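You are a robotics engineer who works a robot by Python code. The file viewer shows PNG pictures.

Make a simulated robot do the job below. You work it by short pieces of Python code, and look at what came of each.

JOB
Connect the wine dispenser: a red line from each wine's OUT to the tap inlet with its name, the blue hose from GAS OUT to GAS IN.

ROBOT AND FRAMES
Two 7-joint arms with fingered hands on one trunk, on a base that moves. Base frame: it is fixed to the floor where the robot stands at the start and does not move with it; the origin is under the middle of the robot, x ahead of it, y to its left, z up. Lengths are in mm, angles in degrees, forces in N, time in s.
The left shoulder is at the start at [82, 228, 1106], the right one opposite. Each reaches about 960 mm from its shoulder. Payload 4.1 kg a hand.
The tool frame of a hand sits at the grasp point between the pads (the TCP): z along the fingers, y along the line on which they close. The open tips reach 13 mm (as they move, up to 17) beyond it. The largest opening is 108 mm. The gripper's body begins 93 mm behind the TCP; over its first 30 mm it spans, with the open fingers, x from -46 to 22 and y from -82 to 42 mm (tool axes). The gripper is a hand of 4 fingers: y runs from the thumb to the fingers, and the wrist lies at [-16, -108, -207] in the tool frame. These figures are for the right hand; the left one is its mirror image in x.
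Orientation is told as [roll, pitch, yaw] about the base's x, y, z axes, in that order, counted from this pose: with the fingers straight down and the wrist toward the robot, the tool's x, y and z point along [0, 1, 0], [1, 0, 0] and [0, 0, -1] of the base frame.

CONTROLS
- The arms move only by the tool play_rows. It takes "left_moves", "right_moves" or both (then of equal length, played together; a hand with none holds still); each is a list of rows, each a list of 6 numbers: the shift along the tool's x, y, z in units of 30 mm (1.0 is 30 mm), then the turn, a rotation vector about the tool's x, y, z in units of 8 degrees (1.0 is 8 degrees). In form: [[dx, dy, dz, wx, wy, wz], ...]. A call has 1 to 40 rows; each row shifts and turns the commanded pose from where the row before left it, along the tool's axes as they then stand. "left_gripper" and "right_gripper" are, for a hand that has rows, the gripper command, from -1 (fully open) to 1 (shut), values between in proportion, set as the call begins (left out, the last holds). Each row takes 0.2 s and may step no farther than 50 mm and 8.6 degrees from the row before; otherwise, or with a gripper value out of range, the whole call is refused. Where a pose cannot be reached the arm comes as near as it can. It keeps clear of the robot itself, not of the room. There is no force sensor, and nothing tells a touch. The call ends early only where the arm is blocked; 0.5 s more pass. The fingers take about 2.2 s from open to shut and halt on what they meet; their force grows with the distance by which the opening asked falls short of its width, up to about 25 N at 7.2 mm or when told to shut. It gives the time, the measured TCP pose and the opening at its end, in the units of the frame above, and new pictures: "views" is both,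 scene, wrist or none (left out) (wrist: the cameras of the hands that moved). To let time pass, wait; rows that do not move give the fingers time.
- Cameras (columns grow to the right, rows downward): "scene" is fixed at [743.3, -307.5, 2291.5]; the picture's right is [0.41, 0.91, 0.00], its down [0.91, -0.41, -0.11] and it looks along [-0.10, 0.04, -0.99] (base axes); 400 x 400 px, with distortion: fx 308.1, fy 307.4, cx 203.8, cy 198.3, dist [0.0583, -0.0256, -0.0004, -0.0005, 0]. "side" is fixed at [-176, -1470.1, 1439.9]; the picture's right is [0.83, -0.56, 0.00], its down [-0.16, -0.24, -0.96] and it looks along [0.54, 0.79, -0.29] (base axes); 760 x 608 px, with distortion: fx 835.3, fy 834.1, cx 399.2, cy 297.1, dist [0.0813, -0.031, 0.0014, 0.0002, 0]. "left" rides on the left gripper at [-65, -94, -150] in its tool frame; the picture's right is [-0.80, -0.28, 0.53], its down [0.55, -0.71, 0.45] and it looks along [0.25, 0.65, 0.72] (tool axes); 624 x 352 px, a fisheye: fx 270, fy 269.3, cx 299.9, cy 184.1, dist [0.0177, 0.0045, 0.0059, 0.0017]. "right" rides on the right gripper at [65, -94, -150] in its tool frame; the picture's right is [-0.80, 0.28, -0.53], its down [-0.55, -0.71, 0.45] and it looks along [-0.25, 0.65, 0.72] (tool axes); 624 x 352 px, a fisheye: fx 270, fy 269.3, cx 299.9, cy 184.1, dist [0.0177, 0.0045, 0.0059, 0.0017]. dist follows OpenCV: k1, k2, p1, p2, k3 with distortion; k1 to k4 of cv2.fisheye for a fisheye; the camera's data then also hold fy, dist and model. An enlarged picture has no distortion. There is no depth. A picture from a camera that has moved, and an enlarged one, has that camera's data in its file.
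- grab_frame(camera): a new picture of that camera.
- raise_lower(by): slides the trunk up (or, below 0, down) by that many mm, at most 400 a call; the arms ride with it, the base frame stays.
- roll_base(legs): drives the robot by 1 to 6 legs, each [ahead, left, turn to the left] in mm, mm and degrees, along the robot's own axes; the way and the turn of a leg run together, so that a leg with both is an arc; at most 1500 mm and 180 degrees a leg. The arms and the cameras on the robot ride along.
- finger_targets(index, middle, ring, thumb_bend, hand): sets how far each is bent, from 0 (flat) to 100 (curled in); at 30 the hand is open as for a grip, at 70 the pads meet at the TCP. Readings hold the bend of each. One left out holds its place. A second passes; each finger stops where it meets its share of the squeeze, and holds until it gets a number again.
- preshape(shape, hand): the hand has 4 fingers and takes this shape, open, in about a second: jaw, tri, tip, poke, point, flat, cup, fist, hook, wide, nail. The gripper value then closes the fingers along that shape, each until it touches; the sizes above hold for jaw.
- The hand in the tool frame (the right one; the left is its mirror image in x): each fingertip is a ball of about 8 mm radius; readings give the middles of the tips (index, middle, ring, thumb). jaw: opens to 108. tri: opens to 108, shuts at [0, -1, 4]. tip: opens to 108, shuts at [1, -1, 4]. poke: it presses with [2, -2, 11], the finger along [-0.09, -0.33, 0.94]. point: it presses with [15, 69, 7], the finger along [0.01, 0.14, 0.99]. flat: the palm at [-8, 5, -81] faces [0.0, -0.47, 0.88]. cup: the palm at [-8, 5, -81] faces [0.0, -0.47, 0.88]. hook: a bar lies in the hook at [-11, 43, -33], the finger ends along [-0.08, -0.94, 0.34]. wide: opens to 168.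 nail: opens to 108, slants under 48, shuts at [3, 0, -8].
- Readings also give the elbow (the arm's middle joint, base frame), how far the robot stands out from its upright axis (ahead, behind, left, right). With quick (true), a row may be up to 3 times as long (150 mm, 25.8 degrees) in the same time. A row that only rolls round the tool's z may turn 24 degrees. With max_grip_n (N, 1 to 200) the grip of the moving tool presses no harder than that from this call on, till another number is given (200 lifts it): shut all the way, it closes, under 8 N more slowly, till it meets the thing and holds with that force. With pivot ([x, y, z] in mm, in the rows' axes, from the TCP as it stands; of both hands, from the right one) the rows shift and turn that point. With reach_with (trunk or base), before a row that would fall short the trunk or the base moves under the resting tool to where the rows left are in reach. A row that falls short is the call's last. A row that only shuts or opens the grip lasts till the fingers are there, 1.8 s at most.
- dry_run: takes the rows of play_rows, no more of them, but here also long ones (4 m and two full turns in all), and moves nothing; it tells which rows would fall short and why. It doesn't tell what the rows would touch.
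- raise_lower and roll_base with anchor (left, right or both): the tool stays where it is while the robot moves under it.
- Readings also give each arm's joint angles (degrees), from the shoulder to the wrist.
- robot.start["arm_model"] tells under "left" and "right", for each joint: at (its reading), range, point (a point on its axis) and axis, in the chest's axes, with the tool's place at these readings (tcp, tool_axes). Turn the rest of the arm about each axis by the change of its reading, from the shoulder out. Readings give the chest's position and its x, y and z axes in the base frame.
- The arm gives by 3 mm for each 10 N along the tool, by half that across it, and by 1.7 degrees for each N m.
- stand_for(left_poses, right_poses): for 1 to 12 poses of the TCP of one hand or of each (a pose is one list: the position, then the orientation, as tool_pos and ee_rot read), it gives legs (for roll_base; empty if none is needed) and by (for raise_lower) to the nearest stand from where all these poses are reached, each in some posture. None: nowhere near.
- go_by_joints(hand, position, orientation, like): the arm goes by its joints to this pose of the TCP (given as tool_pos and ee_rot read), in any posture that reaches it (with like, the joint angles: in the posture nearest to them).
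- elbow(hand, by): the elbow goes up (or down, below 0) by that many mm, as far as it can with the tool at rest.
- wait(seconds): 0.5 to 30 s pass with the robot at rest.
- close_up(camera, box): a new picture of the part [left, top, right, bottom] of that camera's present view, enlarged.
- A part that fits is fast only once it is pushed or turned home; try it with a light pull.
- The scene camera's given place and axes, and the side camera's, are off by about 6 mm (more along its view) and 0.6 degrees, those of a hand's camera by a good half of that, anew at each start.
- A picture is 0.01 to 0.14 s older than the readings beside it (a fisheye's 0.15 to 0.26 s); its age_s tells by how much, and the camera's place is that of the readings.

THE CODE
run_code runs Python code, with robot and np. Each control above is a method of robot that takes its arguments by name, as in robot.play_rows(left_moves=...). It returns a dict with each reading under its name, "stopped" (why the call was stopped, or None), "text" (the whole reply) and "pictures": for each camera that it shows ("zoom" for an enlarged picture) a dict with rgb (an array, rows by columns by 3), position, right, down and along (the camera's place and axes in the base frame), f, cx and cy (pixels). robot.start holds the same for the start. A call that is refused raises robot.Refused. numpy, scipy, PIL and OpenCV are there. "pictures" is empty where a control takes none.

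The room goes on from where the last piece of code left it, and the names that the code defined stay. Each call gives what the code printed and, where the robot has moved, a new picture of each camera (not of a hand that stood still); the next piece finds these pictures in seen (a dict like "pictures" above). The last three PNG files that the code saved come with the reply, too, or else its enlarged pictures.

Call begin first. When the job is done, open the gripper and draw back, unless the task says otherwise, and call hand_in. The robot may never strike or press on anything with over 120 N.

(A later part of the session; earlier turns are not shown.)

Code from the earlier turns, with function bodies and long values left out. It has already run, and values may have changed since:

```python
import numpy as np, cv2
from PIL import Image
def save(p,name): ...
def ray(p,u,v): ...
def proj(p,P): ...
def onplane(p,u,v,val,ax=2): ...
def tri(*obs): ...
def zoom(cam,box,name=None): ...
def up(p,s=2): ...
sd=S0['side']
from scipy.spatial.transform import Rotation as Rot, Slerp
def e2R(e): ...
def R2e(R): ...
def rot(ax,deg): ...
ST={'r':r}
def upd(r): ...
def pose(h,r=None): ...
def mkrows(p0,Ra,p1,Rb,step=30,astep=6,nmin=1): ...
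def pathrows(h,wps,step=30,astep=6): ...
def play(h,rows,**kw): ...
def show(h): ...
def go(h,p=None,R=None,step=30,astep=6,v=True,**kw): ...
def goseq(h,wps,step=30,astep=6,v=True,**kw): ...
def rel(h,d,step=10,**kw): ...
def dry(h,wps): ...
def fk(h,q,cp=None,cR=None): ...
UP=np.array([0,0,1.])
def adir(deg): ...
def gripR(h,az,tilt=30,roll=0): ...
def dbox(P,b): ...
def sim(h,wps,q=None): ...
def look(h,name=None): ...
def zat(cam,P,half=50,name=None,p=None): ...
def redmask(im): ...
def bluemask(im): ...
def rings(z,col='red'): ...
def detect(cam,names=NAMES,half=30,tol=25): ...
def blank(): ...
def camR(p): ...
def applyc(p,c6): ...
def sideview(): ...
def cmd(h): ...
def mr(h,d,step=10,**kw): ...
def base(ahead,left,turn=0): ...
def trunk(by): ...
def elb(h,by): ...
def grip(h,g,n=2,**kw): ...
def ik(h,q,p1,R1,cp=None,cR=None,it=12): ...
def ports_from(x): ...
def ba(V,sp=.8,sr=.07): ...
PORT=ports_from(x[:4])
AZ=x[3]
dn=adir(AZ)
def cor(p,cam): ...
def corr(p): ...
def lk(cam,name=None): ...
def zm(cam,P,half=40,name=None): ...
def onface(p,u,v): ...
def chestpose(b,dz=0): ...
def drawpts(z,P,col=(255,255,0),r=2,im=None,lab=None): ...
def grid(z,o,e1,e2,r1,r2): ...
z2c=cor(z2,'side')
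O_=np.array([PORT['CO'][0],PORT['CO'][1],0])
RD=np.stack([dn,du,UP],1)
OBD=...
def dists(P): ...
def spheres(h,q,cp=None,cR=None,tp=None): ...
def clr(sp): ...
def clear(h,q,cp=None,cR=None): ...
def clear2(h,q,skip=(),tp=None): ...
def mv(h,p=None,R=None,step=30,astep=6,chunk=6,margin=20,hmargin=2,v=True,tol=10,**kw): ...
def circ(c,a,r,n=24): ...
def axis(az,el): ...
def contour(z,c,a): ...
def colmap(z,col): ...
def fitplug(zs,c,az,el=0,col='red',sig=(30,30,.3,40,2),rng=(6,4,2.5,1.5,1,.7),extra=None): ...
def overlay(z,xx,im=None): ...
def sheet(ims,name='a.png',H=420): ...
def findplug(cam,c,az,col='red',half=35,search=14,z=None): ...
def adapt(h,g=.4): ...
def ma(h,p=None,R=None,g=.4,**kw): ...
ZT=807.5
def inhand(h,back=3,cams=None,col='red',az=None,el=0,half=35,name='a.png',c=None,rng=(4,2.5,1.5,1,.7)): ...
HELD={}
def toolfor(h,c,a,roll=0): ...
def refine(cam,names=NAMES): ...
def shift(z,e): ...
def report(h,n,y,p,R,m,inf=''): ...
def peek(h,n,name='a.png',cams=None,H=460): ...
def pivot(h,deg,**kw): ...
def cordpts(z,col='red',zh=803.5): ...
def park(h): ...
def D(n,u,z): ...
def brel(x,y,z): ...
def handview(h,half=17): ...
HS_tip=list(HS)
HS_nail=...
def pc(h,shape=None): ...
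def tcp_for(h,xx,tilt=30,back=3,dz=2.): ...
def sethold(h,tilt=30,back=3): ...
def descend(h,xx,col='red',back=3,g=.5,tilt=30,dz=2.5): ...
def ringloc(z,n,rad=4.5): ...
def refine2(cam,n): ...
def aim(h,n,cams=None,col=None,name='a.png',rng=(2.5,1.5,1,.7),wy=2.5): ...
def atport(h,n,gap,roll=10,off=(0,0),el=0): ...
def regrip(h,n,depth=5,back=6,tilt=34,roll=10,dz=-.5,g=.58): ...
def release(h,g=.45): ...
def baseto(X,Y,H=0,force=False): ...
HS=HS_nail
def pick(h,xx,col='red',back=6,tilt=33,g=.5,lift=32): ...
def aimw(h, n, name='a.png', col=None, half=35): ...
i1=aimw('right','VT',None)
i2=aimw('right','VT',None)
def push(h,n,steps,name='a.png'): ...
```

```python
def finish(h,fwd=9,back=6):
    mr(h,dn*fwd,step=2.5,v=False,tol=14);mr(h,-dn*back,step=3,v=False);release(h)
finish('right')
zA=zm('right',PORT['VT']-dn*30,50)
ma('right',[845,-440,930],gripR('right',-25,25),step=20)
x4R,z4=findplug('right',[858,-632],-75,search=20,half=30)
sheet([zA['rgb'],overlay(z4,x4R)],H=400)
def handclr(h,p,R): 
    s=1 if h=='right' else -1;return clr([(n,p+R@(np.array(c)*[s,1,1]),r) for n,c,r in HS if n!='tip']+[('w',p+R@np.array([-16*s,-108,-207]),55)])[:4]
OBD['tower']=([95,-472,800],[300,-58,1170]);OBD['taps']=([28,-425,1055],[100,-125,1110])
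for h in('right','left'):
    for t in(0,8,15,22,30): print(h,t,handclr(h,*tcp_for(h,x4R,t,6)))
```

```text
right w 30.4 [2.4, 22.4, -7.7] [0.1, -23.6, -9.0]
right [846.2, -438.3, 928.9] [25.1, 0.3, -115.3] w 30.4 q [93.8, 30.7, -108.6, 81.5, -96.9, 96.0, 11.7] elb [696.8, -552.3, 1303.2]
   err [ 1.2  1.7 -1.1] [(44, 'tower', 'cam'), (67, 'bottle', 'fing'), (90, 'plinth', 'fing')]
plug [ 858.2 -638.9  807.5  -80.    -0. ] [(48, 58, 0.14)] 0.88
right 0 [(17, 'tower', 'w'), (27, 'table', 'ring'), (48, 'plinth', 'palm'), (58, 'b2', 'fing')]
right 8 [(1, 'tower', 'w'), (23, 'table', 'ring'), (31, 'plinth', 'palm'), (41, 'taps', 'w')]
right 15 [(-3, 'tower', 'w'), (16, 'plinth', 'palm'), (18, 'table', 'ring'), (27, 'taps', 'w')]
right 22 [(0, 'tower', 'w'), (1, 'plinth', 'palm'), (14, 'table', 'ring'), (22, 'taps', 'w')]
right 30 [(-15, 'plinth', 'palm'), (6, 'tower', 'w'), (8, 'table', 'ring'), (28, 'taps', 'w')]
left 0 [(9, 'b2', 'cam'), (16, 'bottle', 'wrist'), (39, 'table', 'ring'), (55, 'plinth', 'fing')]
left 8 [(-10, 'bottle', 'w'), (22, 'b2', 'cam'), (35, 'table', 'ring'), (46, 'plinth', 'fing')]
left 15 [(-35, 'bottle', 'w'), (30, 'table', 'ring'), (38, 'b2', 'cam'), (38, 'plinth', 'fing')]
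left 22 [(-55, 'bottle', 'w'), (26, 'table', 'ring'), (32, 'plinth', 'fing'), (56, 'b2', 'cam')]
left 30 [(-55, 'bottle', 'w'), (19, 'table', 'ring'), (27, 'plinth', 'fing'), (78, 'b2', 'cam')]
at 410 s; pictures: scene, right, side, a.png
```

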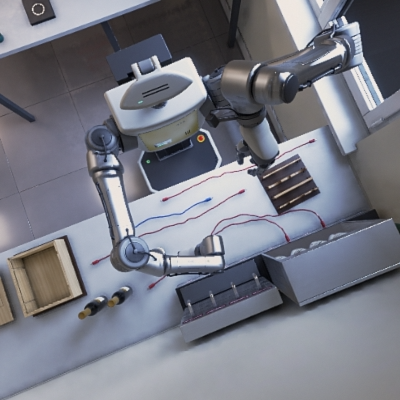

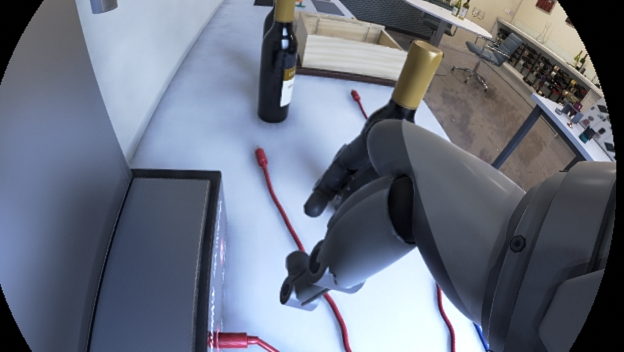

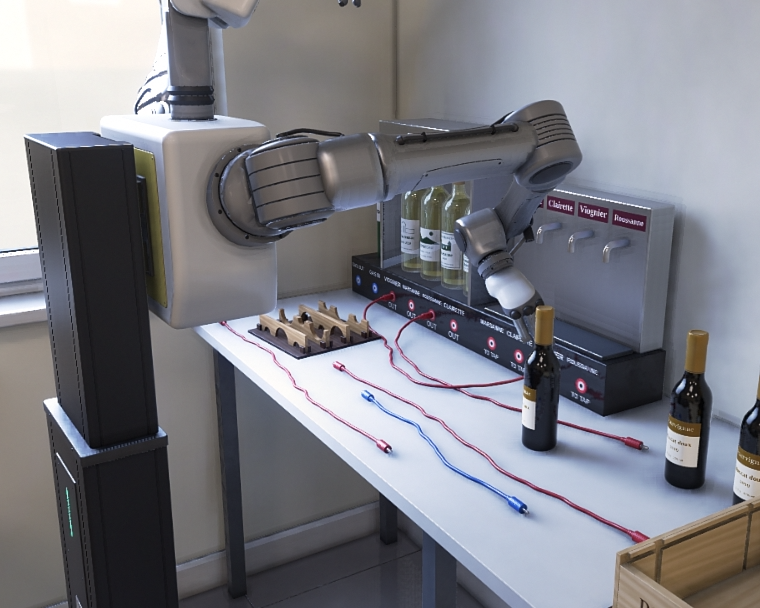

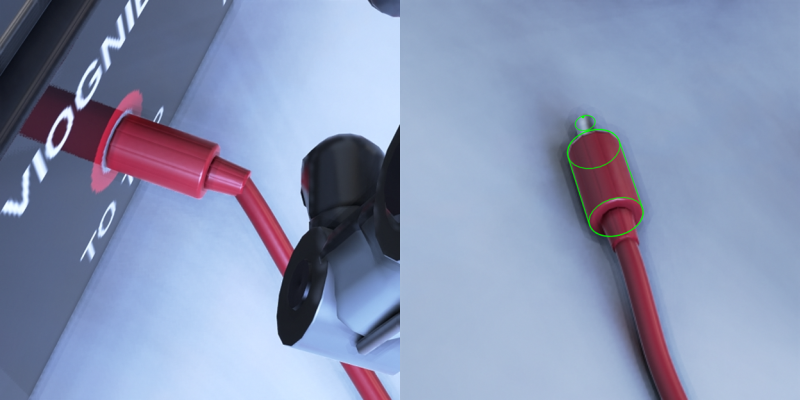

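```python
pr=cor(seen['right'],'right');sdc=cor(sd,'side')
for nm,P in [('tower foot',onplane(pr,132,170,899)),('plinth corner',onplane(pr,221,171,899)),('tower foot side',onplane(z2c,722,211,899)),('tri',tri((pr,132,170),(z2c,722,211))[0])]: print(nm,(P-O_)@RD)
cp,cR=chestpose([290,-250,0],-50)
def simc(h,wps,cp,cR,q=None):
    q=np.array(ST['r'][h+'_joint angles']) if q is None else q;p,R,_=fk(h,q,cp,cR)
    for p1,R1 in wps:
        p1=np.array(p1,float);rv=Rot.from_matrix(R.T@R1).as_rotvec();n=int(max(1,np.linalg.norm(p1-p)//30,np.degrees(np.linalg.norm(rv))//8));worst=(999,)
        for i in range(1,n+1):
            q,e=ik(h,q,p+(p1-p)*i/n,R@Rot.from_rotvec(rv*i/n).as_matrix(),cp,cR);cl=clear(h,q,cp,cR);worst=min(worst,cl[0])
        print(p1,'q',q.round(0),'err %.3f'%e,'end',cl,'worst',worst);p,R=p1,R1
xg=x4R.copy();xg[3]=-72;p,R=tcp_for('right',xg,5,6)
W=[([830,-440,960],gripR('right',-25,20)),([850,-520,960],gripR('right',-45,10)),([850,-620,940],gripR('right',-72,5)),(p,R),(p+UP*60,R),([850,-560,900],gripR('right',-60,5)),([850,-480,880],gripR('right',-20,5)),(PORT['RT']-dn*45,gripR('right',AZ,5))]
simc('right',W,cp,cR)
```

```text
tower foot [  92.5 -469.3  899. ]
plinth corner [  -1.3 -469.8  899. ]
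tower foot side [  98.4 -454.   899. ]
tri [  88.3 -463.7  904.5]
[ 830. -440.  960.] q [ 100.   42. -106.  101.  -89.  100.   16.] err 0.000 end [(42, 'taps', 'cam'), (66, 'bottle', 'fing'), (104, 'tower', 'cam')] worst (-4, 'taps', 'cam')
[ 850. -520.  960.] q [  96.   52. -107.   88.  -79.  102.    8.] err 0.000 end [(-13, 'taps', 'cam'), (28, 'tower', 'cam'), (43, 'bottle', 'fing')] worst (-13, 'taps', 'cam')
[ 850. -620.  940.] q [  89.   61. -107.   76.  -69.  101.    9.] err 0.000 end [(7, 'tower', 'fore'), (19, 'taps', 'fore'), (54, 'bottle', 'ring')] worst (-11, 'taps', 'fore')
[ 855.7 -632.1  801.1] q [  77.   53. -109.   64.  -72.   91.    5.] err 0.000 end [(6, 'tower', 'fore'), (24, 'b2', 'elbow'), (24, 'table', 'ring')] worst (6, 'tower', 'fore')
[ 855.7 -632.1  861.1] q [  82.   57. -109.   70.  -71.   95.    6.] err 0.000 end [(6, 'tower', 'fore'), (23, 'taps', 'fore'), (55, 'bottle', 'fing')] worst (6, 'tower', 'fore')
[ 850. -560.  900.] q [  88.   54. -108.   79.  -73.   98.    8.] err 0.000 end [(-43, 'taps', 'fore'), (13, 'tower', 'cam'), (28, 'bottle', 'fing')] worst (-43, 'taps', 'fore')
[ 850. -480.  880.] q [  92.   44. -109.   91.  -89.   93.   -6.] err 0.002 end [(-17, 'taps', 'cam'), (41, 'bottle', 'fing'), (46, 'plinth', 'fing')] worst (-29, 'taps', 'fore')
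[ 866.4 -468.2  838.7] q [  91.   41. -111.   91.  -99.   87.  -16.] err 0.000 end [(26, 'taps', 'cam'), (28, 'plinth', 'fing'), (59, 'tower', 'cam')] worst (4, 'taps', 'cam')
at 410 s; pictures: none, as the robot has not moved
```

```python
OBD['tower']=([88,-472,800],[300,-58,1170])
res=[]
for h in('right','left'):
    for flip in(0,180):
        for mis in(-15,0,15):
            for t in range(-30,36,5):
                R=gripR(h,x4R[3]+flip+mis,t);p=x4R[:3]-adir(x4R[3])*4+UP*3-R@pc(h,'nail')
                c=[k for k in handclr(h,p,R) if k[1]!='table' or k[0]<5];res.append((c[0][0],h,flip,mis,t,c[:2]))
for r_ in sorted(res,reverse=True)[:14]: print(r_)
ma('right',[790,-380,1120],gripR('right',10,25),v=False);ma('right',[700,-500,1330],gripR('right',60,20),v=False)
z=zm('scene',[770,-250,800],100);Image.fromarray(up(z)).save('a.png')
```

```text
(44, 'right', 0, -15, -5, [(44, 'b2', 'cam'), (55, 'tower', 'w')])
(43, 'right', 0, 0, -10, [(43, 'b2', 'fing'), (44, 'tower', 'w')])
(39, 'right', 0, -15, -10, [(39, 'b2', 'wrist'), (67, 'bottle', 'fing')])
(38, 'right', 0, -15, 0, [(38, 'tower', 'w'), (46, 'b2', 'cam')])
(37, 'right', 0, 0, -15, [(37, 'b2', 'fing'), (60, 'tower', 'w')])
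(30, 'right', 0, 15, -15, [(30, 'b2', 'fing'), (31, 'tower', 'w')])
(30, 'right', 0, 0, -20, [(30, 'b2', 'palm'), (75, 'bottle', 'ring')])
(29, 'right', 0, 0, -5, [(29, 'tower', 'w'), (49, 'b2', 'fing')])
(28, 'right', 0, -15, -15, [(28, 'b2', 'wrist'), (71, 'bottle', 'fing')])
(26, 'left', 180, 0, 5, [(26, 'b2', 'fing'), (29, 'tower', 'cam')])
(26, 'left', 180, 0, 0, [(26, 'tower', 'cam'), (32, 'b2', 'fing')])
(26, 'left', 180, 0, -5, [(26, 'plinth', 'cam'), (27, 'tower', 'cam')])
(25, 'right', 0, 15, -20, [(25, 'b2', 'fing'), (45, 'tower', 'w')])
(25, 'left', 180, -15, 0, [(25, 'tower', 'cam'), (28, 'b2', 'palm')])
at 416 s; pictures: scene, right, side, a.png
```

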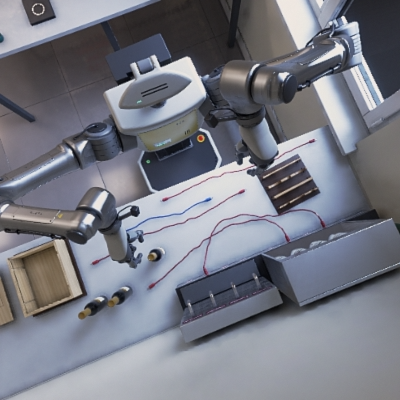

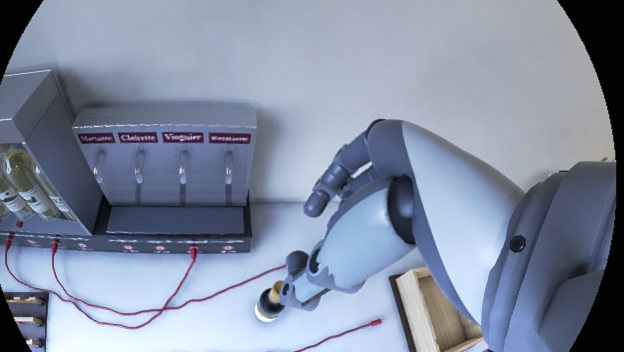

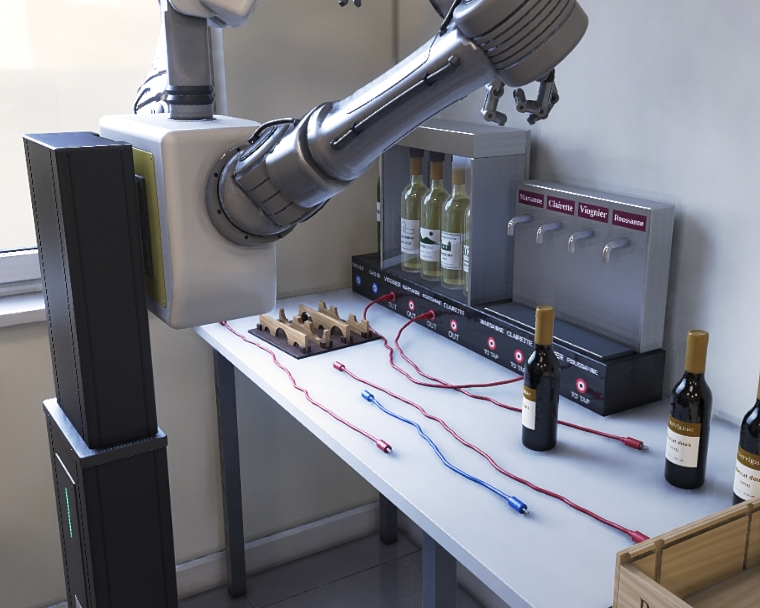

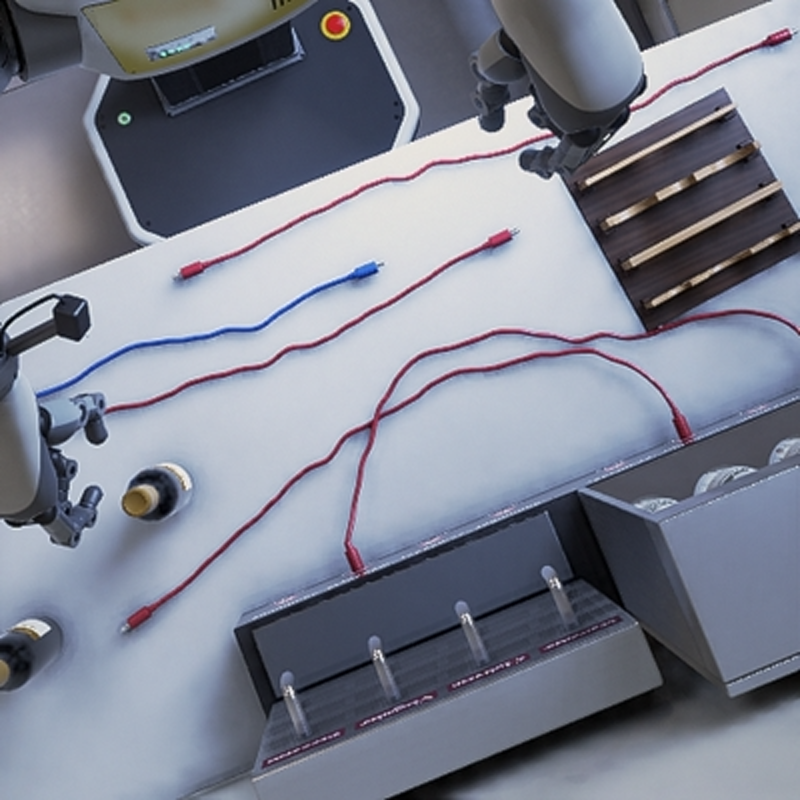

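```python
z=zm('right',[815,-450,803],60);C=cordpts(z)
for yy in range(-520,-339,20): k=(abs(C[:,1]-yy)<4)&(C[:,0]<862)&(C[:,0]>740);print(yy,np.unique(np.round(C[k,0]/2)*2))
for t in(5,12,20):
    R=gripR('right',-68,t);p=np.array([815,-450,810.])-R@pc('right');R2=gripR('right',-45,t);p2=np.array([715,-320,820.])-R2@pc('right')
    print('tilt',t);sim('right',[([760,-380,1120],gripR('right',0,20)),([780,-400,960],gripR('right',-45,t+8)),(p+UP*50,R),(p,R),(p2,R2)])
blank()
```

```text
-520 [830. 832. 834.]
-500 [824. 826.]
-480 [818. 820.]
-460 [814. 816.]
-440 [806. 808.]
-420 [796. 798. 800.]
-400 [790. 792.]
-380 [788.]
-360 [788.]
-340 [776. 778. 780. 834. 836. 838. 840. 842. 844. 846.]
tilt 5
[ 760. -380. 1120.] q [ 115.   40. -102.  107.  -88.  100.   -1.] err 0.000 end [(149, 'bottle', 'fing'), (182, 'taps', 'fing'), (202, 'cab', 'cam')] worst (149, 'bottle', 'fing')
[ 780. -400.  960.] q [  96.   31. -108.   79.  -74.   99.   19.] err 0.000 end [(49, 'taps', 'cam'), (83, 'bottle', 'fing'), (104, 'tower', 'cam')] worst (49, 'taps', 'cam')
[ 814.2 -448.9  851.6] q [  81.   30. -108.   56.  -67.   95.   15.] err 0.000 end [(-13, 'taps', 'fore'), (42, 'tower', 'cam'), (47, 'bottle', 'fing')] worst (-13, 'taps', 'fore')
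[ 814.2 -448.9  801.6] q [  77.   27. -109.   50.  -68.   92.   12.] err 0.000 end [(9, 'taps', 'fore'), (14, 'bottle', 'elbow'), (25, 'table', 'ring')] worst (9, 'taps', 'fore')
[ 713.9 -319.3  811.6] q [  83.   17. -109.   70.  -74.   89.   22.] err 0.000 end [(35, 'table', 'ring'), (69, 'bottle', 'elbow'), (99, 'plinth', 'cam')] worst (21, 'bottle', 'elbow')
tilt 12
[ 760. -380. 1120.] q [ 115.   40. -102.  107.  -88.  100.   -1.] err 0.000 end [(149, 'bottle', 'fing'), (182, 'taps', 'fing'), (202, 'cab', 'cam')] worst (149, 'bottle', 'fing')
[ 780. -400.  960.] q [  97.   28. -109.   80.  -77.   99.   26.] err 0.000 end [(65, 'taps', 'cam'), (85, 'bottle', 'fing'), (120, 'tower', 'cam')] worst (65, 'taps', 'cam')
[ 814.6 -449.9  851.5] q [  82.   28. -109.   57.  -70.   96.   21.] err 0.000 end [(-2, 'taps', 'fore'), (49, 'bottle', 'fing'), (50, 'tower', 'cam')] worst (-2, 'taps', 'fore')
[ 814.6 -449.9  801.5] q [  78.   24. -110.   50.  -71.   93.   18.] err 0.000 end [(18, 'bottle', 'elbow'), (20, 'taps', 'fore'), (21, 'table', 'ring')] worst (18, 'bottle', 'elbow')
[ 714.6 -320.   811.5] q [  84.   14. -110.   71.  -77.   91.   28.] err 0.000 end [(31, 'table', 'ring'), (82, 'bottle', 'elbow'), (112, 'taps', 'elbow')] worst (23, 'table', 'ring')
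tilt 20
[ 760. -380. 1120.] q [ 115.   40. -102.  107.  -88.  100.   -1.] err 0.000 end [(149, 'bottle', 'fing'), (182, 'taps', 'fing'), (202, 'cab', 'cam')] worst (149, 'bottle', 'fing')
[ 780. -400.  960.] q [  98.   25. -111.   81.  -79.  101.   33.] err 0.000 end [(83, 'taps', 'cam'), (88, 'bottle', 'fing'), (139, 'tower', 'cam')] worst (83, 'taps', 'cam')
[ 815.1 -451.   851.5] q [  83.   25. -111.   56.  -73.   97.   27.] err 0.000 end [(10, 'taps', 'fore'), (52, 'bottle', 'fing'), (54, 'plinth', 'fing')] worst (10, 'taps', 'fore')
[ 815.1 -451.   801.5] q [  79.   21. -112.   49.  -74.   95.   24.] err 0.000 end [(15, 'table', 'ring'), (23, 'bottle', 'elbow'), (28, 'plinth', 'wrist')] worst (15, 'table', 'ring')
[ 715.5 -320.9  811.5] q [  85.   11. -112.   70.  -80.   92.   35.] err 0.000 end [(25, 'table', 'ring'), (97, 'bottle', 'elbow'), (120, 'taps', 'elbow')] worst (18, 'table', 'ring')
at 416 s; pictures: a.png
```

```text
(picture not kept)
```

```python
ma('right',brel(400,-330,1500),gripR('right',60,20),v=False)
baseto(215,-245,-20)
upd(robot.preshape(shape='nail',hand='left'));grip('left',.68,n=3)
Pc=np.array([798.5,-420,803.5]);R=gripR('left',-67,22)
ma('left',[700,-250,1250],gripR('left',-80,25),v=False,g=.6);ma('left',[770,-370,980],gripR('left',-70,25),v=False,g=.5)
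ma('left',Pc+UP*45-R@pc('left'),R,v=False);ma('left',Pc+UP*20-R@pc('left'),R,step=8)
z=zm('left',Pc,45);C=cordpts(z);a=adir(-67);b=np.cross(UP,a);L=np.stack([(C-Pc)@a,(C-Pc)@b],1)
for s in range(-20,41,10): k=abs(L[:,0]-s)<3;print(s,np.unique(np.round(L[k,1])))
sheet([drawpts(z,[Pc])],H=400)
```

```text
way (202, 'wall', 'elbow', 'left')
base [216.1, -240.8, -19.4]
left w 17.2 [-2.5, 16.0, -7.0] [-0.5, -16.6, -9.1]
left [800.3, -421.2, 813.8] [-22.0, 0.2, 22.8] w 17.0 q [79.3, 26.6, -101.0, 94.5, -143.4, 76.7, -27.4] elb [751.4, -127.4, 1203.5]
   err [ 1.  -0.2 -1.3] [(26, 'table', 'ring'), (34, 'bottle', 'cam'), (68, 'plinth', 'fing')]
-20 []
-10 []
0 []
10 [-3.]
20 [-5. -4.]
30 [-5.]
40 []
at 436 s; pictures: scene, right, left, side, a.png
```

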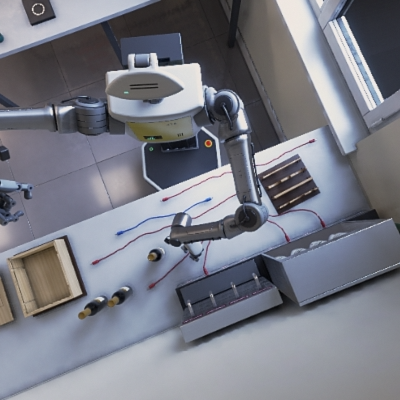

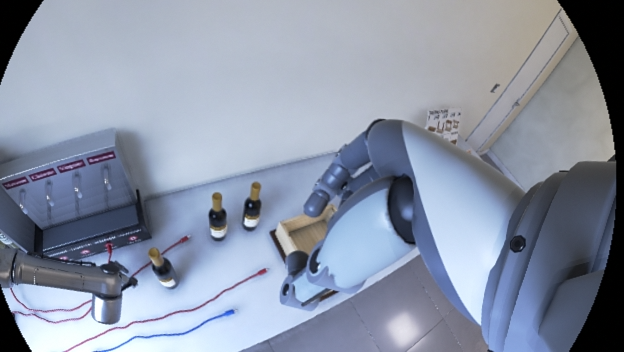

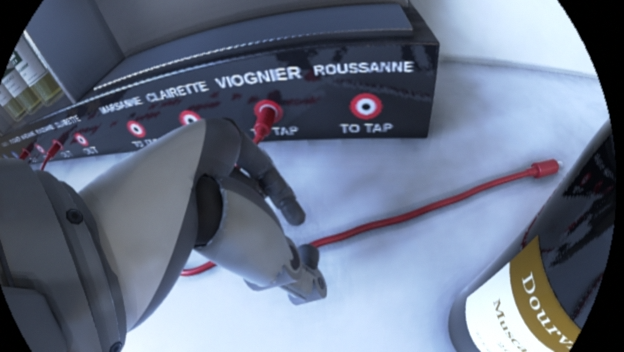

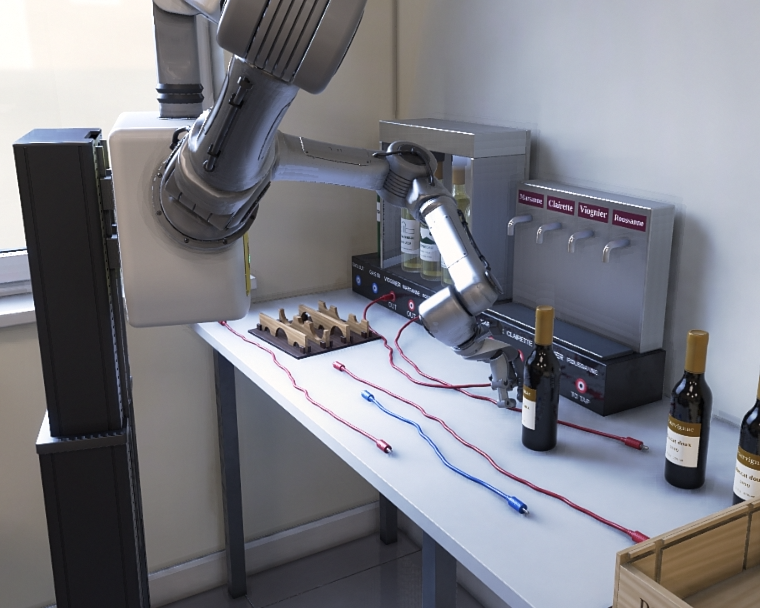

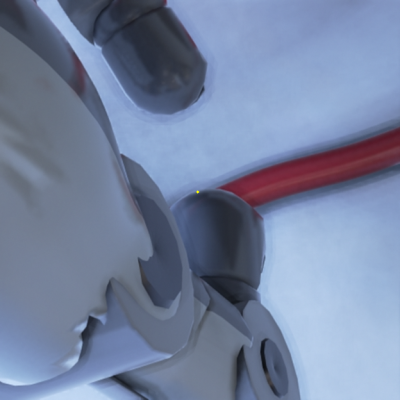

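```python
Pc2=Pc-b*3.5;Pc2[2]=809.3
mv('left',Pc2+UP*7-R@pc('left'),R,step=5,v=False);mv('left',Pc2-R@pc('left'),R,step=2.5,hmargin=0)
grip('left',1,n=8,max_grip_n=6);i0=zm('left',Pc,45)['rgb']
mr('left',UP*6,step=3,v=False,hmargin=0)
mr('left',-adir(-62)*30,step=5);i1=zm('left',cmd('left')[0],45)['rgb']
sheet([i0,i1,zm('side',cmd('left')[0]+UP*10,16)['rgb']],H=380)
```

```text
left [795.6, -422.1, 800.8] [-22.0, 0.1, 23.0] w 17.1 q [78.2, 25.5, -101.4, 93.3, -144.4, 76.5, -26.8] elb [748.8, -127.0, 1193.4]
   err [-0.4  0.3 -0.1] [(13, 'table', 'ring'), (33, 'bottle', 'cam'), (73, 'plinth', 'fing')]
left w 0.3 [-3.1, 7.6, -6.2] [-1.6, -8.2, -8.1]
left [782.0, -397.6, 806.8] [-22.0, 0.1, 22.9] w 0.3 q [78.3, 28.5, -102.4, 99.8, -145.6, 78.8, -24.0] elb [752.5, -109.8, 1201.4]
   err [ 0.  -1.7 -0.1] [(19, 'table', 'ring'), (61, 'bottle', 'cam'), (88, 'plinth', 'fing')]
at 443 s; pictures: scene, left, side, a.png
```

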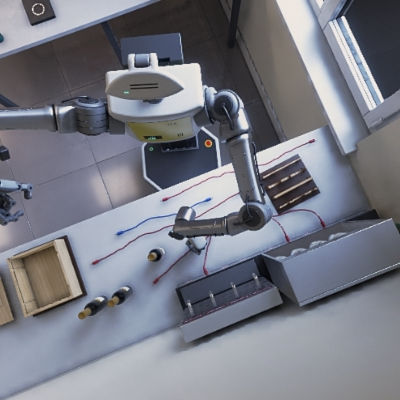

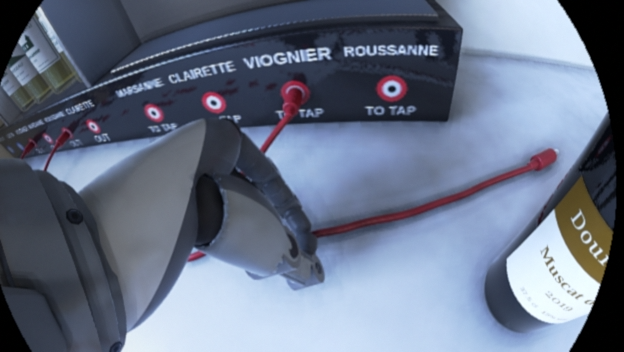

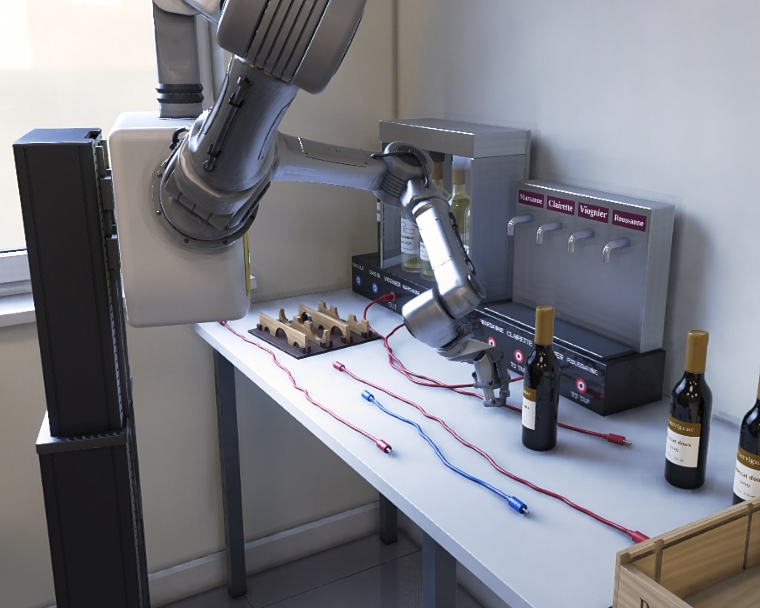

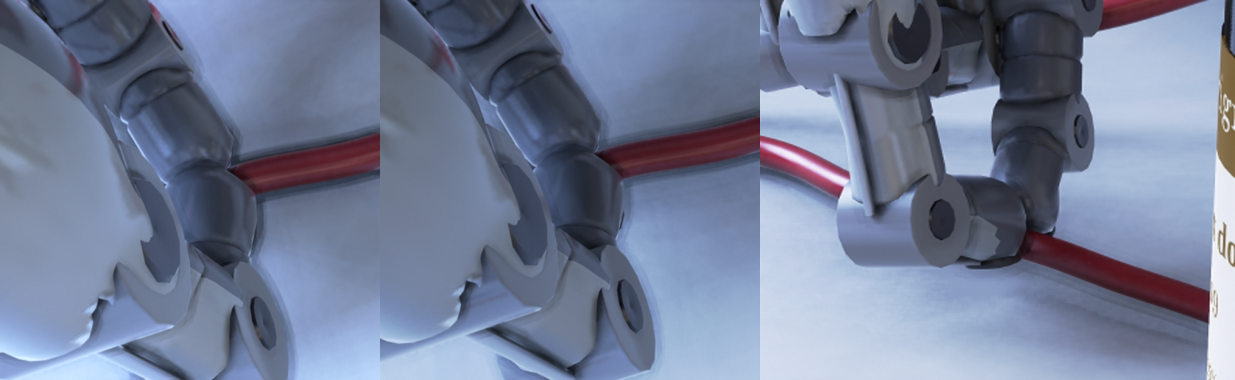

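```python
ims=[]
for P,az in [([745,-365,826],-58),([705,-325,830],-50),([672,-285,830],-45)]:
    R=gripR('left',az,22);mv('left',np.array(P)-R@pc('left'),R,step=10,astep=3,v=False);ims.append(lk('left')['rgb'][:,200:])
sheet(ims,H=300)
```

```text
at 448 s; pictures: scene, left, side, a.png
```

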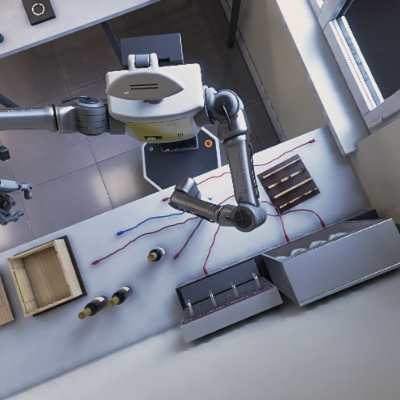

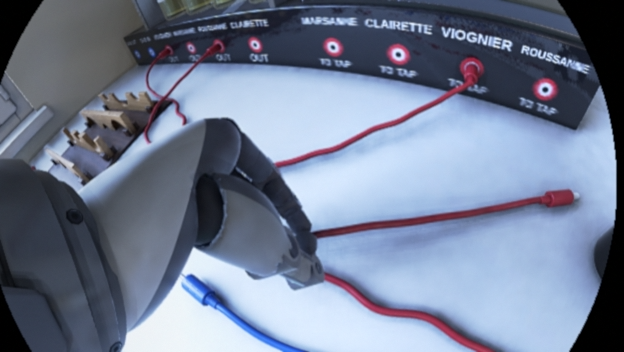

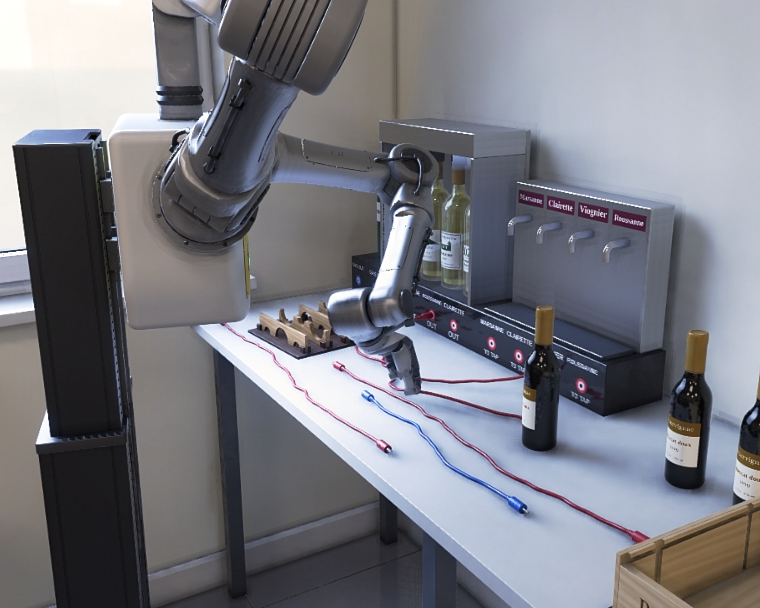

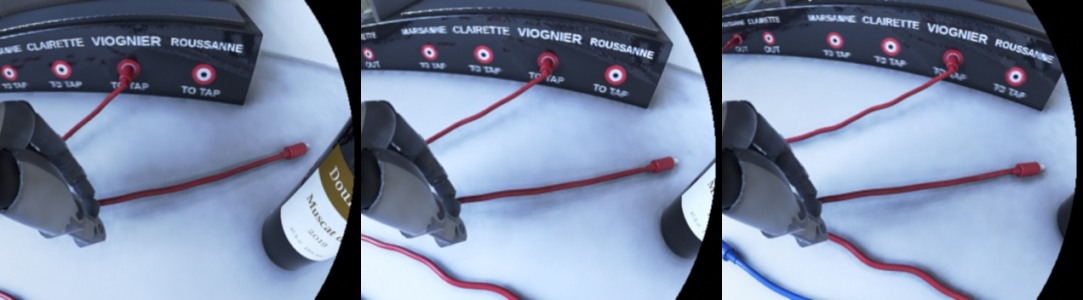

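```python
R=gripR('left',-28,22);mv('left',np.array([680,-280,826])-R@pc('left'),R,step=10,astep=3,v=False)
mv('left',np.array([680,-280,811.5])-R@pc('left'),R,step=5,v=False,hmargin=0)
grip('left',.6,n=6,max_grip_n=200)
mr('left',UP*20,step=5,v=False);ma('left',[730,-330,960],gripR('left',-60,30),step=20)
pl=lk('left');z=zm('scene',[750,-200,800],100)
sheet([up(z)],H=640)
```

```text
left w 21.9 [-2.2, 19.6, -7.3] [-0.9, -19.2, -9.2]
left [728.6, -328.0, 960.2] [-29.9, -0.2, 30.0] w 21.5 q [99.4, 36.6, -108.3, 128.8, -134.4, 89.0, 1.7] elb [752.8, -99.5, 1351.0]
   err [-1.4  2.   0.2] [(115, 'cab', 'elbow'), (167, 'table', 'ring'), (180, 'plinth', 'fing')]
at 458 s; pictures: scene, left, side, a.png
```

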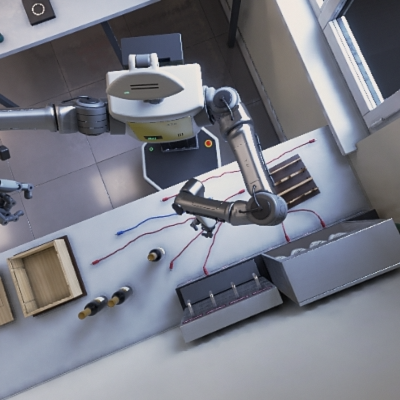

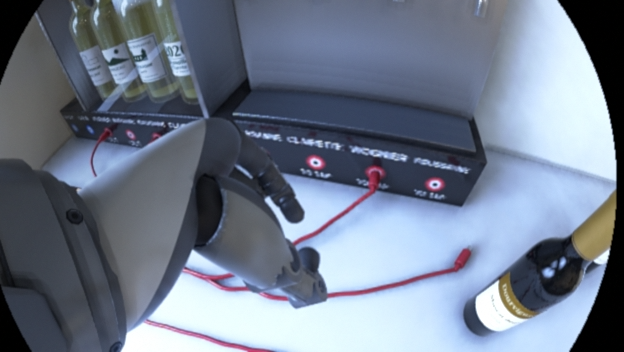

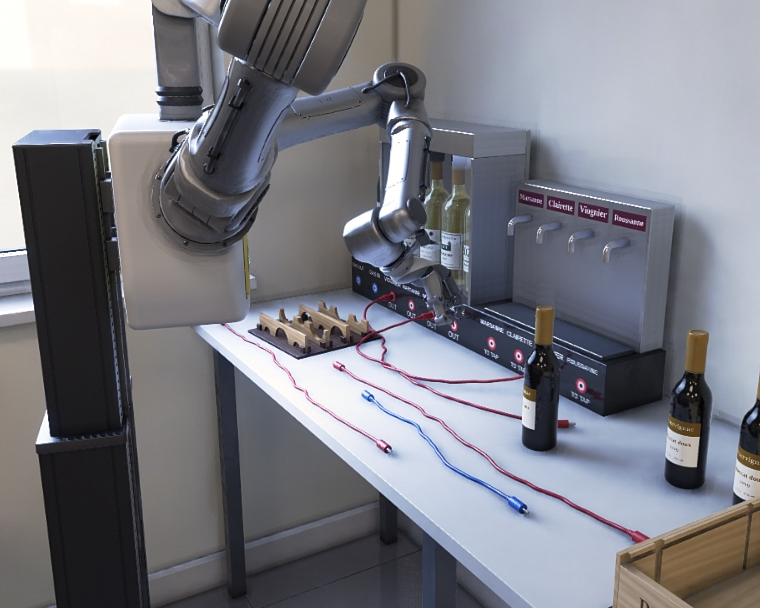

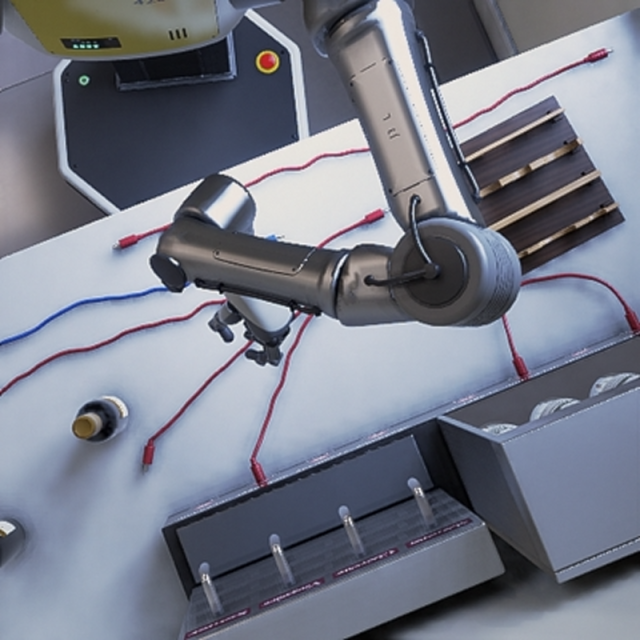

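```python
c0=onplane(pl,462,259,ZT);print(c0)
x4R,z4=findplug('left',c0,-30,search=10,half=40)
for h in('right','left'):
    for t in(10,20,30): print(h,t,handclr(h,*tcp_for(h,x4R,t,6)))
z=zm('left',[770,-430,803],70);C=cordpts(z)
for yy in range(-490,-359,15): k=(abs(C[:,1]-yy)<3)&(C[:,0]<815)&(C[:,0]>700);print(yy,np.unique(np.round(C[k,0]/2)*2))
sheet([overlay(z4,x4R),z['rgb']],H=380)
```

```text
[ 814.6 -521.4  807.5]
plug [ 815.5 -522.6  807.5  -35.2   -0. ] [(54, 58, 0.06)] 0.89
right 10 [(-12, 'bottle', 'fing'), (21, 'table', 'ring'), (41, 'plinth', 'cam'), (65, 'taps', 'cam')]
right 20 [(-13, 'bottle', 'fing'), (15, 'table', 'ring'), (54, 'plinth', 'cam'), (75, 'taps', 'cam')]
right 30 [(-13, 'bottle', 'fing'), (8, 'table', 'ring'), (67, 'plinth', 'cam'), (93, 'taps', 'cam')]
left 10 [(-47, 'bottle', 'wrist'), (21, 'table', 'ring'), (65, 'plinth', 'fing'), (71, 'b2', 'cam')]
left 20 [(-49, 'bottle', 'wrist'), (15, 'table', 'ring'), (70, 'plinth', 'fing'), (96, 'b2', 'cam')]
left 30 [(-35, 'bottle', 'palm'), (8, 'table', 'ring'), (74, 'plinth', 'fing'), (122, 'b2', 'cam')]
-490 [792. 794.]
-475 [788.]
-460 [782. 784.]
-445 [776. 778.]
-430 [768. 770.]
-415 [764. 766.]
-400 [758. 760.]
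-385 [752. 754.]
-370 [748. 750.]
at 458 s; pictures: a.png
```

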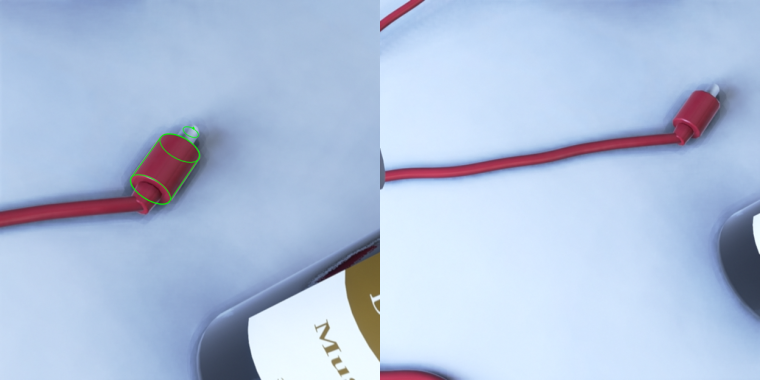

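```python
def cordpinch(h,Pc,az,tilt=22,col='red',f=6):
    Pc=np.array([Pc[0],Pc[1],803.5]);R=gripR(h,az,tilt);grip(h,.62,n=3,max_grip_n=200);a=adir(az);b=np.cross(UP,a)
    ma(h,Pc+UP*50-R@pc(h),R,v=False,step=20);ma(h,Pc+UP*16-R@pc(h),R,step=8,v=False)
    z=zm(h,Pc,45);C=cordpts(z,col);L=np.stack([(C-Pc)@a,(C-Pc)@b],1);k=(abs(L[:,0]-5)<20)&(abs(L[:,1])<10)
    off=float(np.median(L[k,1])) if k.sum()>3 else 0.;print('cord off',round(off,1))
    P=Pc+b*off;P[2]=809.3
    mv(h,P+UP*7-R@pc(h),R,step=5,v=False);mv(h,P-R@pc(h),R,step=2.5,hmargin=0,v=False)
    grip(h,1,n=8,max_grip_n=f);mr(h,UP*8,step=4,v=False,hmargin=0)
def cordto(h,P,az,tilt=22,**kw):
    R=gripR(h,az,tilt);mv(h,np.array(P,float)-R@pc(h),R,step=kw.pop('step',10),astep=kw.pop('astep',3),v=False,hmargin=0,**kw)
def letgo(h,g=.6):
    grip(h,g,n=6,max_grip_n=200);mr(h,UP*25,step=6,v=False,hmargin=0)
cordpinch('left',[765,-419],-68)
cordto('left',[760,-375,820],-58);cordto('left',[762,-340,820],-48);cordto('left',[762,-340,811.5],-48)
letgo('left');ma('left',[760,-350,930],gripR('left',-60,30),step=20)
pl=lk('left');z=zm('left',[820,-450,805],70);sheet([z['rgb']],H=400)
```

```text
left w 19.9 [-1.6, 18.2, -7.3] [0.5, -18.9, -9.3]
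cord off -2.4
left w 0.3 [-4.3, 7.5, -5.6] [-2.1, -6.7, -7.5]
left w 21.6 [-1.8, 19.4, -7.2] [-0.1, -20.5, -9.1]
left [759.7, -351.4, 928.6] [-30.0, -0.4, 30.4] w 23.0 q [96.0, 34.5, -109.1, 120.2, -137.1, 85.1, -1.8] elb [756.8, -110.8, 1326.0]
   err [-0.3 -1.4 -1.4] [(102, 'cab', 'elbow'), (135, 'table', 'ring'), (136, 'plinth', 'fing')]
at 477 s; pictures: scene, left, side, a.png
```

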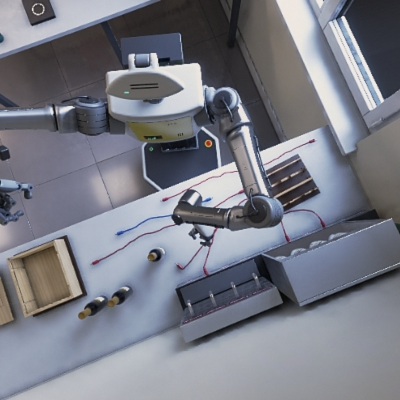

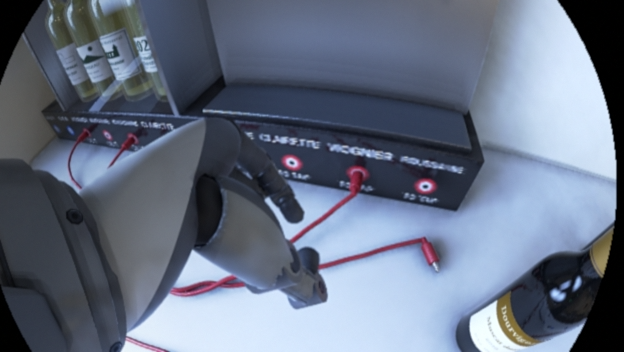

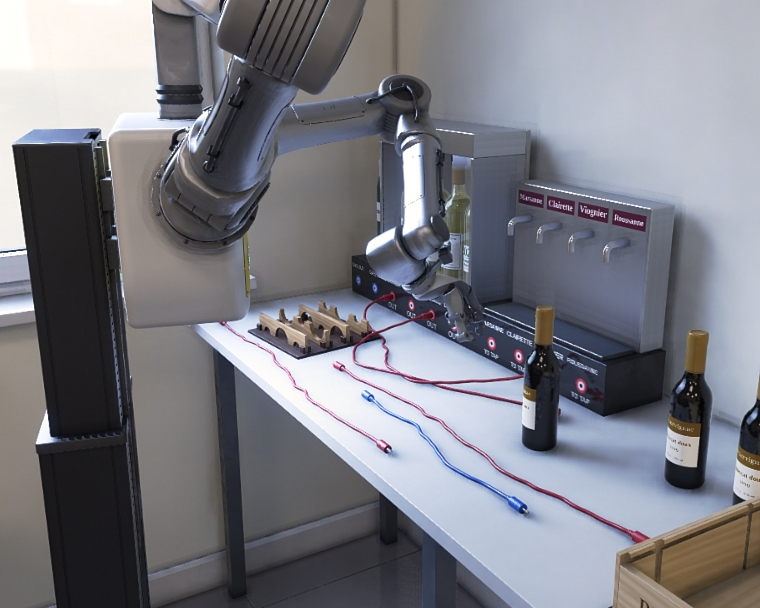

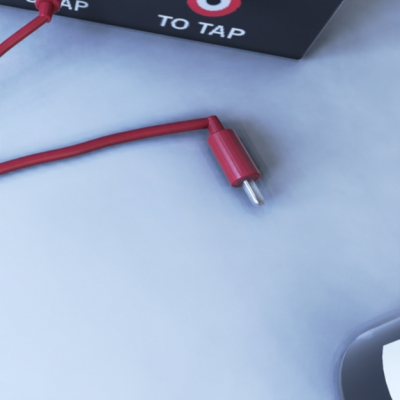

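```python
c0=onplane(pl,429,252,ZT);print(c0)
x4R,z4=findplug('left',c0,-135,search=8,half=40)
print(handclr('left',*tcp_for('left',x4R,27,6)))
p,R=tcp_for('left',x4R,27,6)
sim('left',[(p+UP*70,R),(p,R),(p+UP*40,R),([830,-440,860],gripR('left',-75,27,10)),([855,-455,845],gripR('left',-35,27,35)),(PORT['RT']-dn*42,gripR('left',AZ,27,42)),(PORT['RT']-dn*15,gripR('left',AZ,27,42))])
sheet([overlay(z4,x4R)],H=300)
```

```text
[ 833.6 -481.7  807.5]
plug [ 831.4 -483.   807.5 -156.     0. ] [(50, 58, 0.04)] 0.99
[(-10, 'plinth', 'fing'), (10, 'table', 'ring'), (40, 'taps', 'w'), (61, 'tower', 'w')]
[ 835.2 -481.6  871.2] q [  97.   23. -128.   66. -160.  -26.  -56.] err 0.000 end [(2, 'taps', 'fore'), (4, 'plinth', 'fing'), (61, 'tower', 'fore')] worst (2, 'taps', 'fore')
[ 835.2 -481.6  801.2] q [  88.   19. -127.   56. -161.  -27.  -60.] err 0.001 end [(-13, 'plinth', 'palm'), (10, 'table', 'ring'), (27, 'taps', 'fore')] worst (-13, 'plinth', 'palm')
[ 835.2 -481.6  841.2] q [  93.   21. -128.   62. -159.  -27.  -59.] err 0.000 end [(-11, 'plinth', 'fing'), (12, 'taps', 'fore'), (50, 'table', 'ring')] worst (-11, 'plinth', 'fing')
[ 830. -440.  860.] q [  90.   32. -108.   92. -132.   52.  -31.] err 0.000 end [(27, 'plinth', 'fing'), (64, 'table', 'ring'), (65, 'bottle', 'cam')] worst (-10, 'plinth', 'fing')
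[ 855. -455.  845.] q [  81.   32.  -98.   78. -112.   54.  -15.] err 0.000 end [(23, 'plinth', 'fing'), (36, 'table', 'ring'), (61, 'taps', 'cam')] worst (22, 'plinth', 'fing')
[ 869.4 -468.4  838.7] q [  79.   26.  -94.   73. -115.   62.   17.] err 0.000 end [(25, 'table', 'ring'), (40, 'plinth', 'fing'), (53, 'bottle', 'fore')] worst (25, 'table', 'ring')
[ 896.4 -469.9  838.7] q [  78.   25.  -93.   67. -113.   60.   11.] err 0.000 end [(13, 'plinth', 'fing'), (25, 'table', 'ring'), (31, 'taps', 'cam')] worst (13, 'plinth', 'fing')
at 477 s; pictures: a.png
```

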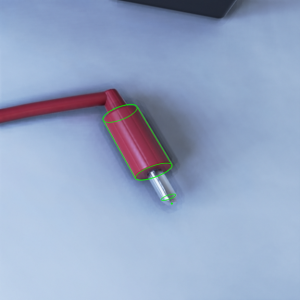

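```python
H0=x4R[:3]-adir(x4R[3])*23.5
grip('left',0,n=2);upd(robot.preshape(shape='tip',hand='left'));grip('left',.6,n=5);HS=HS_tip
fi=np.array(ST['r']['left_fingertips'][0]);R=gripR('left',-90,33)
def arc(ang,z=812.,r=31): P=H0+adir(ang)*r;P[2]=z;return P-R@fi
ma('left',arc(164,880),R,step=20,v=False);ma('left',arc(164,832),R,step=10,v=False);i0=zm('left',x4R[:3],55)['rgb']
mv('left',arc(164),R,step=4,v=False)
for ang in(180,196,212,226,236): mv('left',arc(ang),R,step=2,v=False)
i1=zm('left',x4R[:3],55)['rgb']
mr('left',[-5,3,0],v=False);mr('left',UP*25,step=6,v=False);ma('left',cmd('left')[0]+[-5,35,45],None,step=15)
z=zm('left',x4R[:3],45);sheet([i0,i1,z['rgb']],H=360)
```

```text
left w 53.6 [0.1, 34.4, -5.0] [1.9, -35.4, -5.7]
left w 19.7 [0.2, 17.9, 3.6] [1.6, -19.2, 3.0]
left [806.6, -457.9, 886.2] [-33.1, 0.4, -0.1] w 19.7 q [94.5, 32.2, -113.1, 103.3, -152.8, 51.5, -20.2] elb [753.9, -119.5, 1308.6]
   err [-1.   1.4  1.1] [(62, 'bottle', 'fing'), (68, 'plinth', 'fing'), (89, 'table', 'fing')]
at 496 s; pictures: scene, left, side, a.png
```

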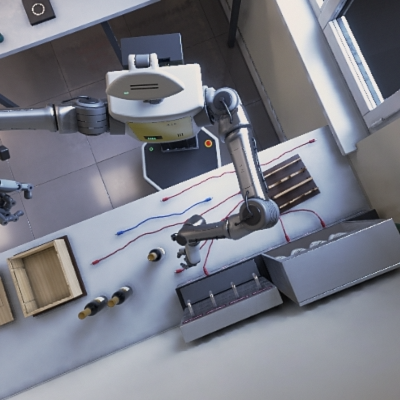

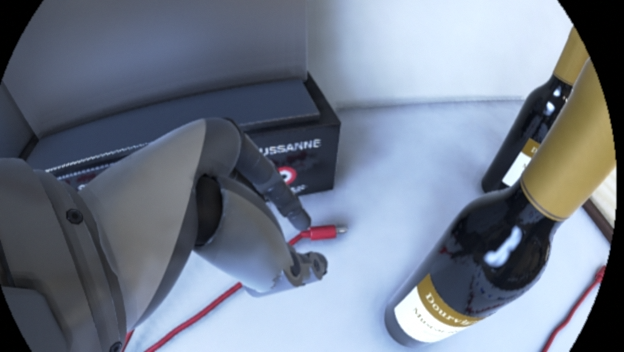

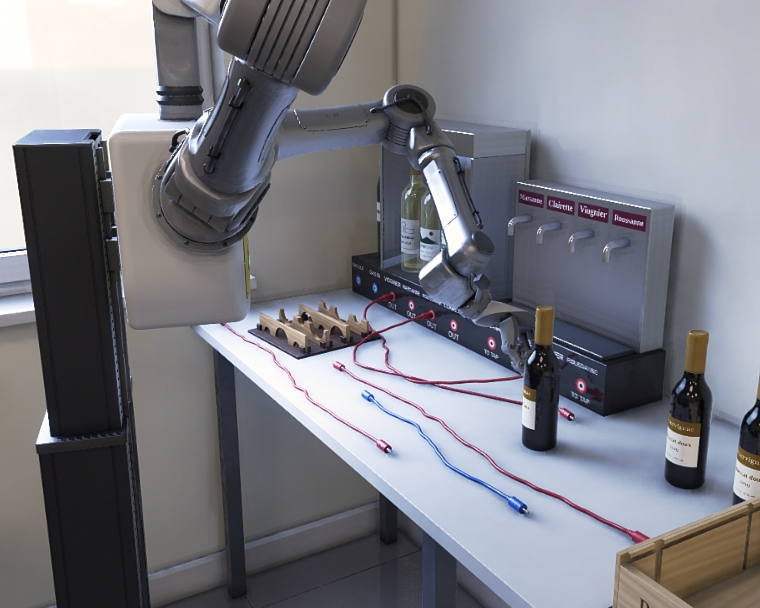

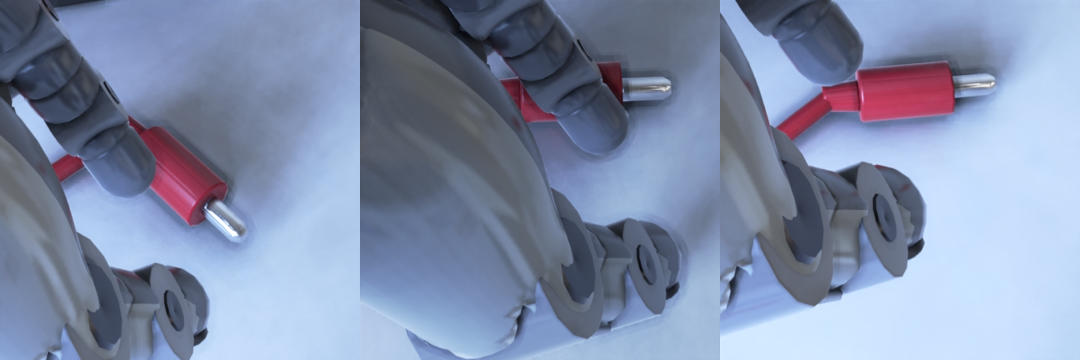

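```python
x4R,z4=findplug('left',[853,-497],-88,search=10,half=40)
HS=HS_nail
for t in(27,31,35): print(t,handclr('left',*tcp_for('left',x4R,t,6)))
mr('left',[0,25,10],v=False);grip('left',0,n=2);upd(robot.preshape(shape='nail',hand='left'));grip('left',.55,n=5)
sheet([overlay(z4,x4R)],H=300)
```

```text
plug [ 853.6 -493.5  807.5 -100.7   -0. ] [(53, 58, 0.04)] 0.99
27 [(0, 'plinth', 'fing'), (22, 'table', 'ring'), (39, 'bottle', 'cam'), (88, 'tower', 'fing')]
31 [(-1, 'plinth', 'fing'), (19, 'table', 'ring'), (50, 'bottle', 'cam'), (87, 'tower', 'fing')]
35 [(-1, 'plinth', 'fing'), (15, 'table', 'ring'), (61, 'bottle', 'cam'), (87, 'tower', 'fing')]
left w 51.8 [0.1, 33.8, 4.4] [2.5, -35.0, 3.0]
left w 24.3 [-2.1, 19.6, -8.0] [0.1, -20.2, -8.6]
at 502 s; pictures: scene, left, side, a.png
```

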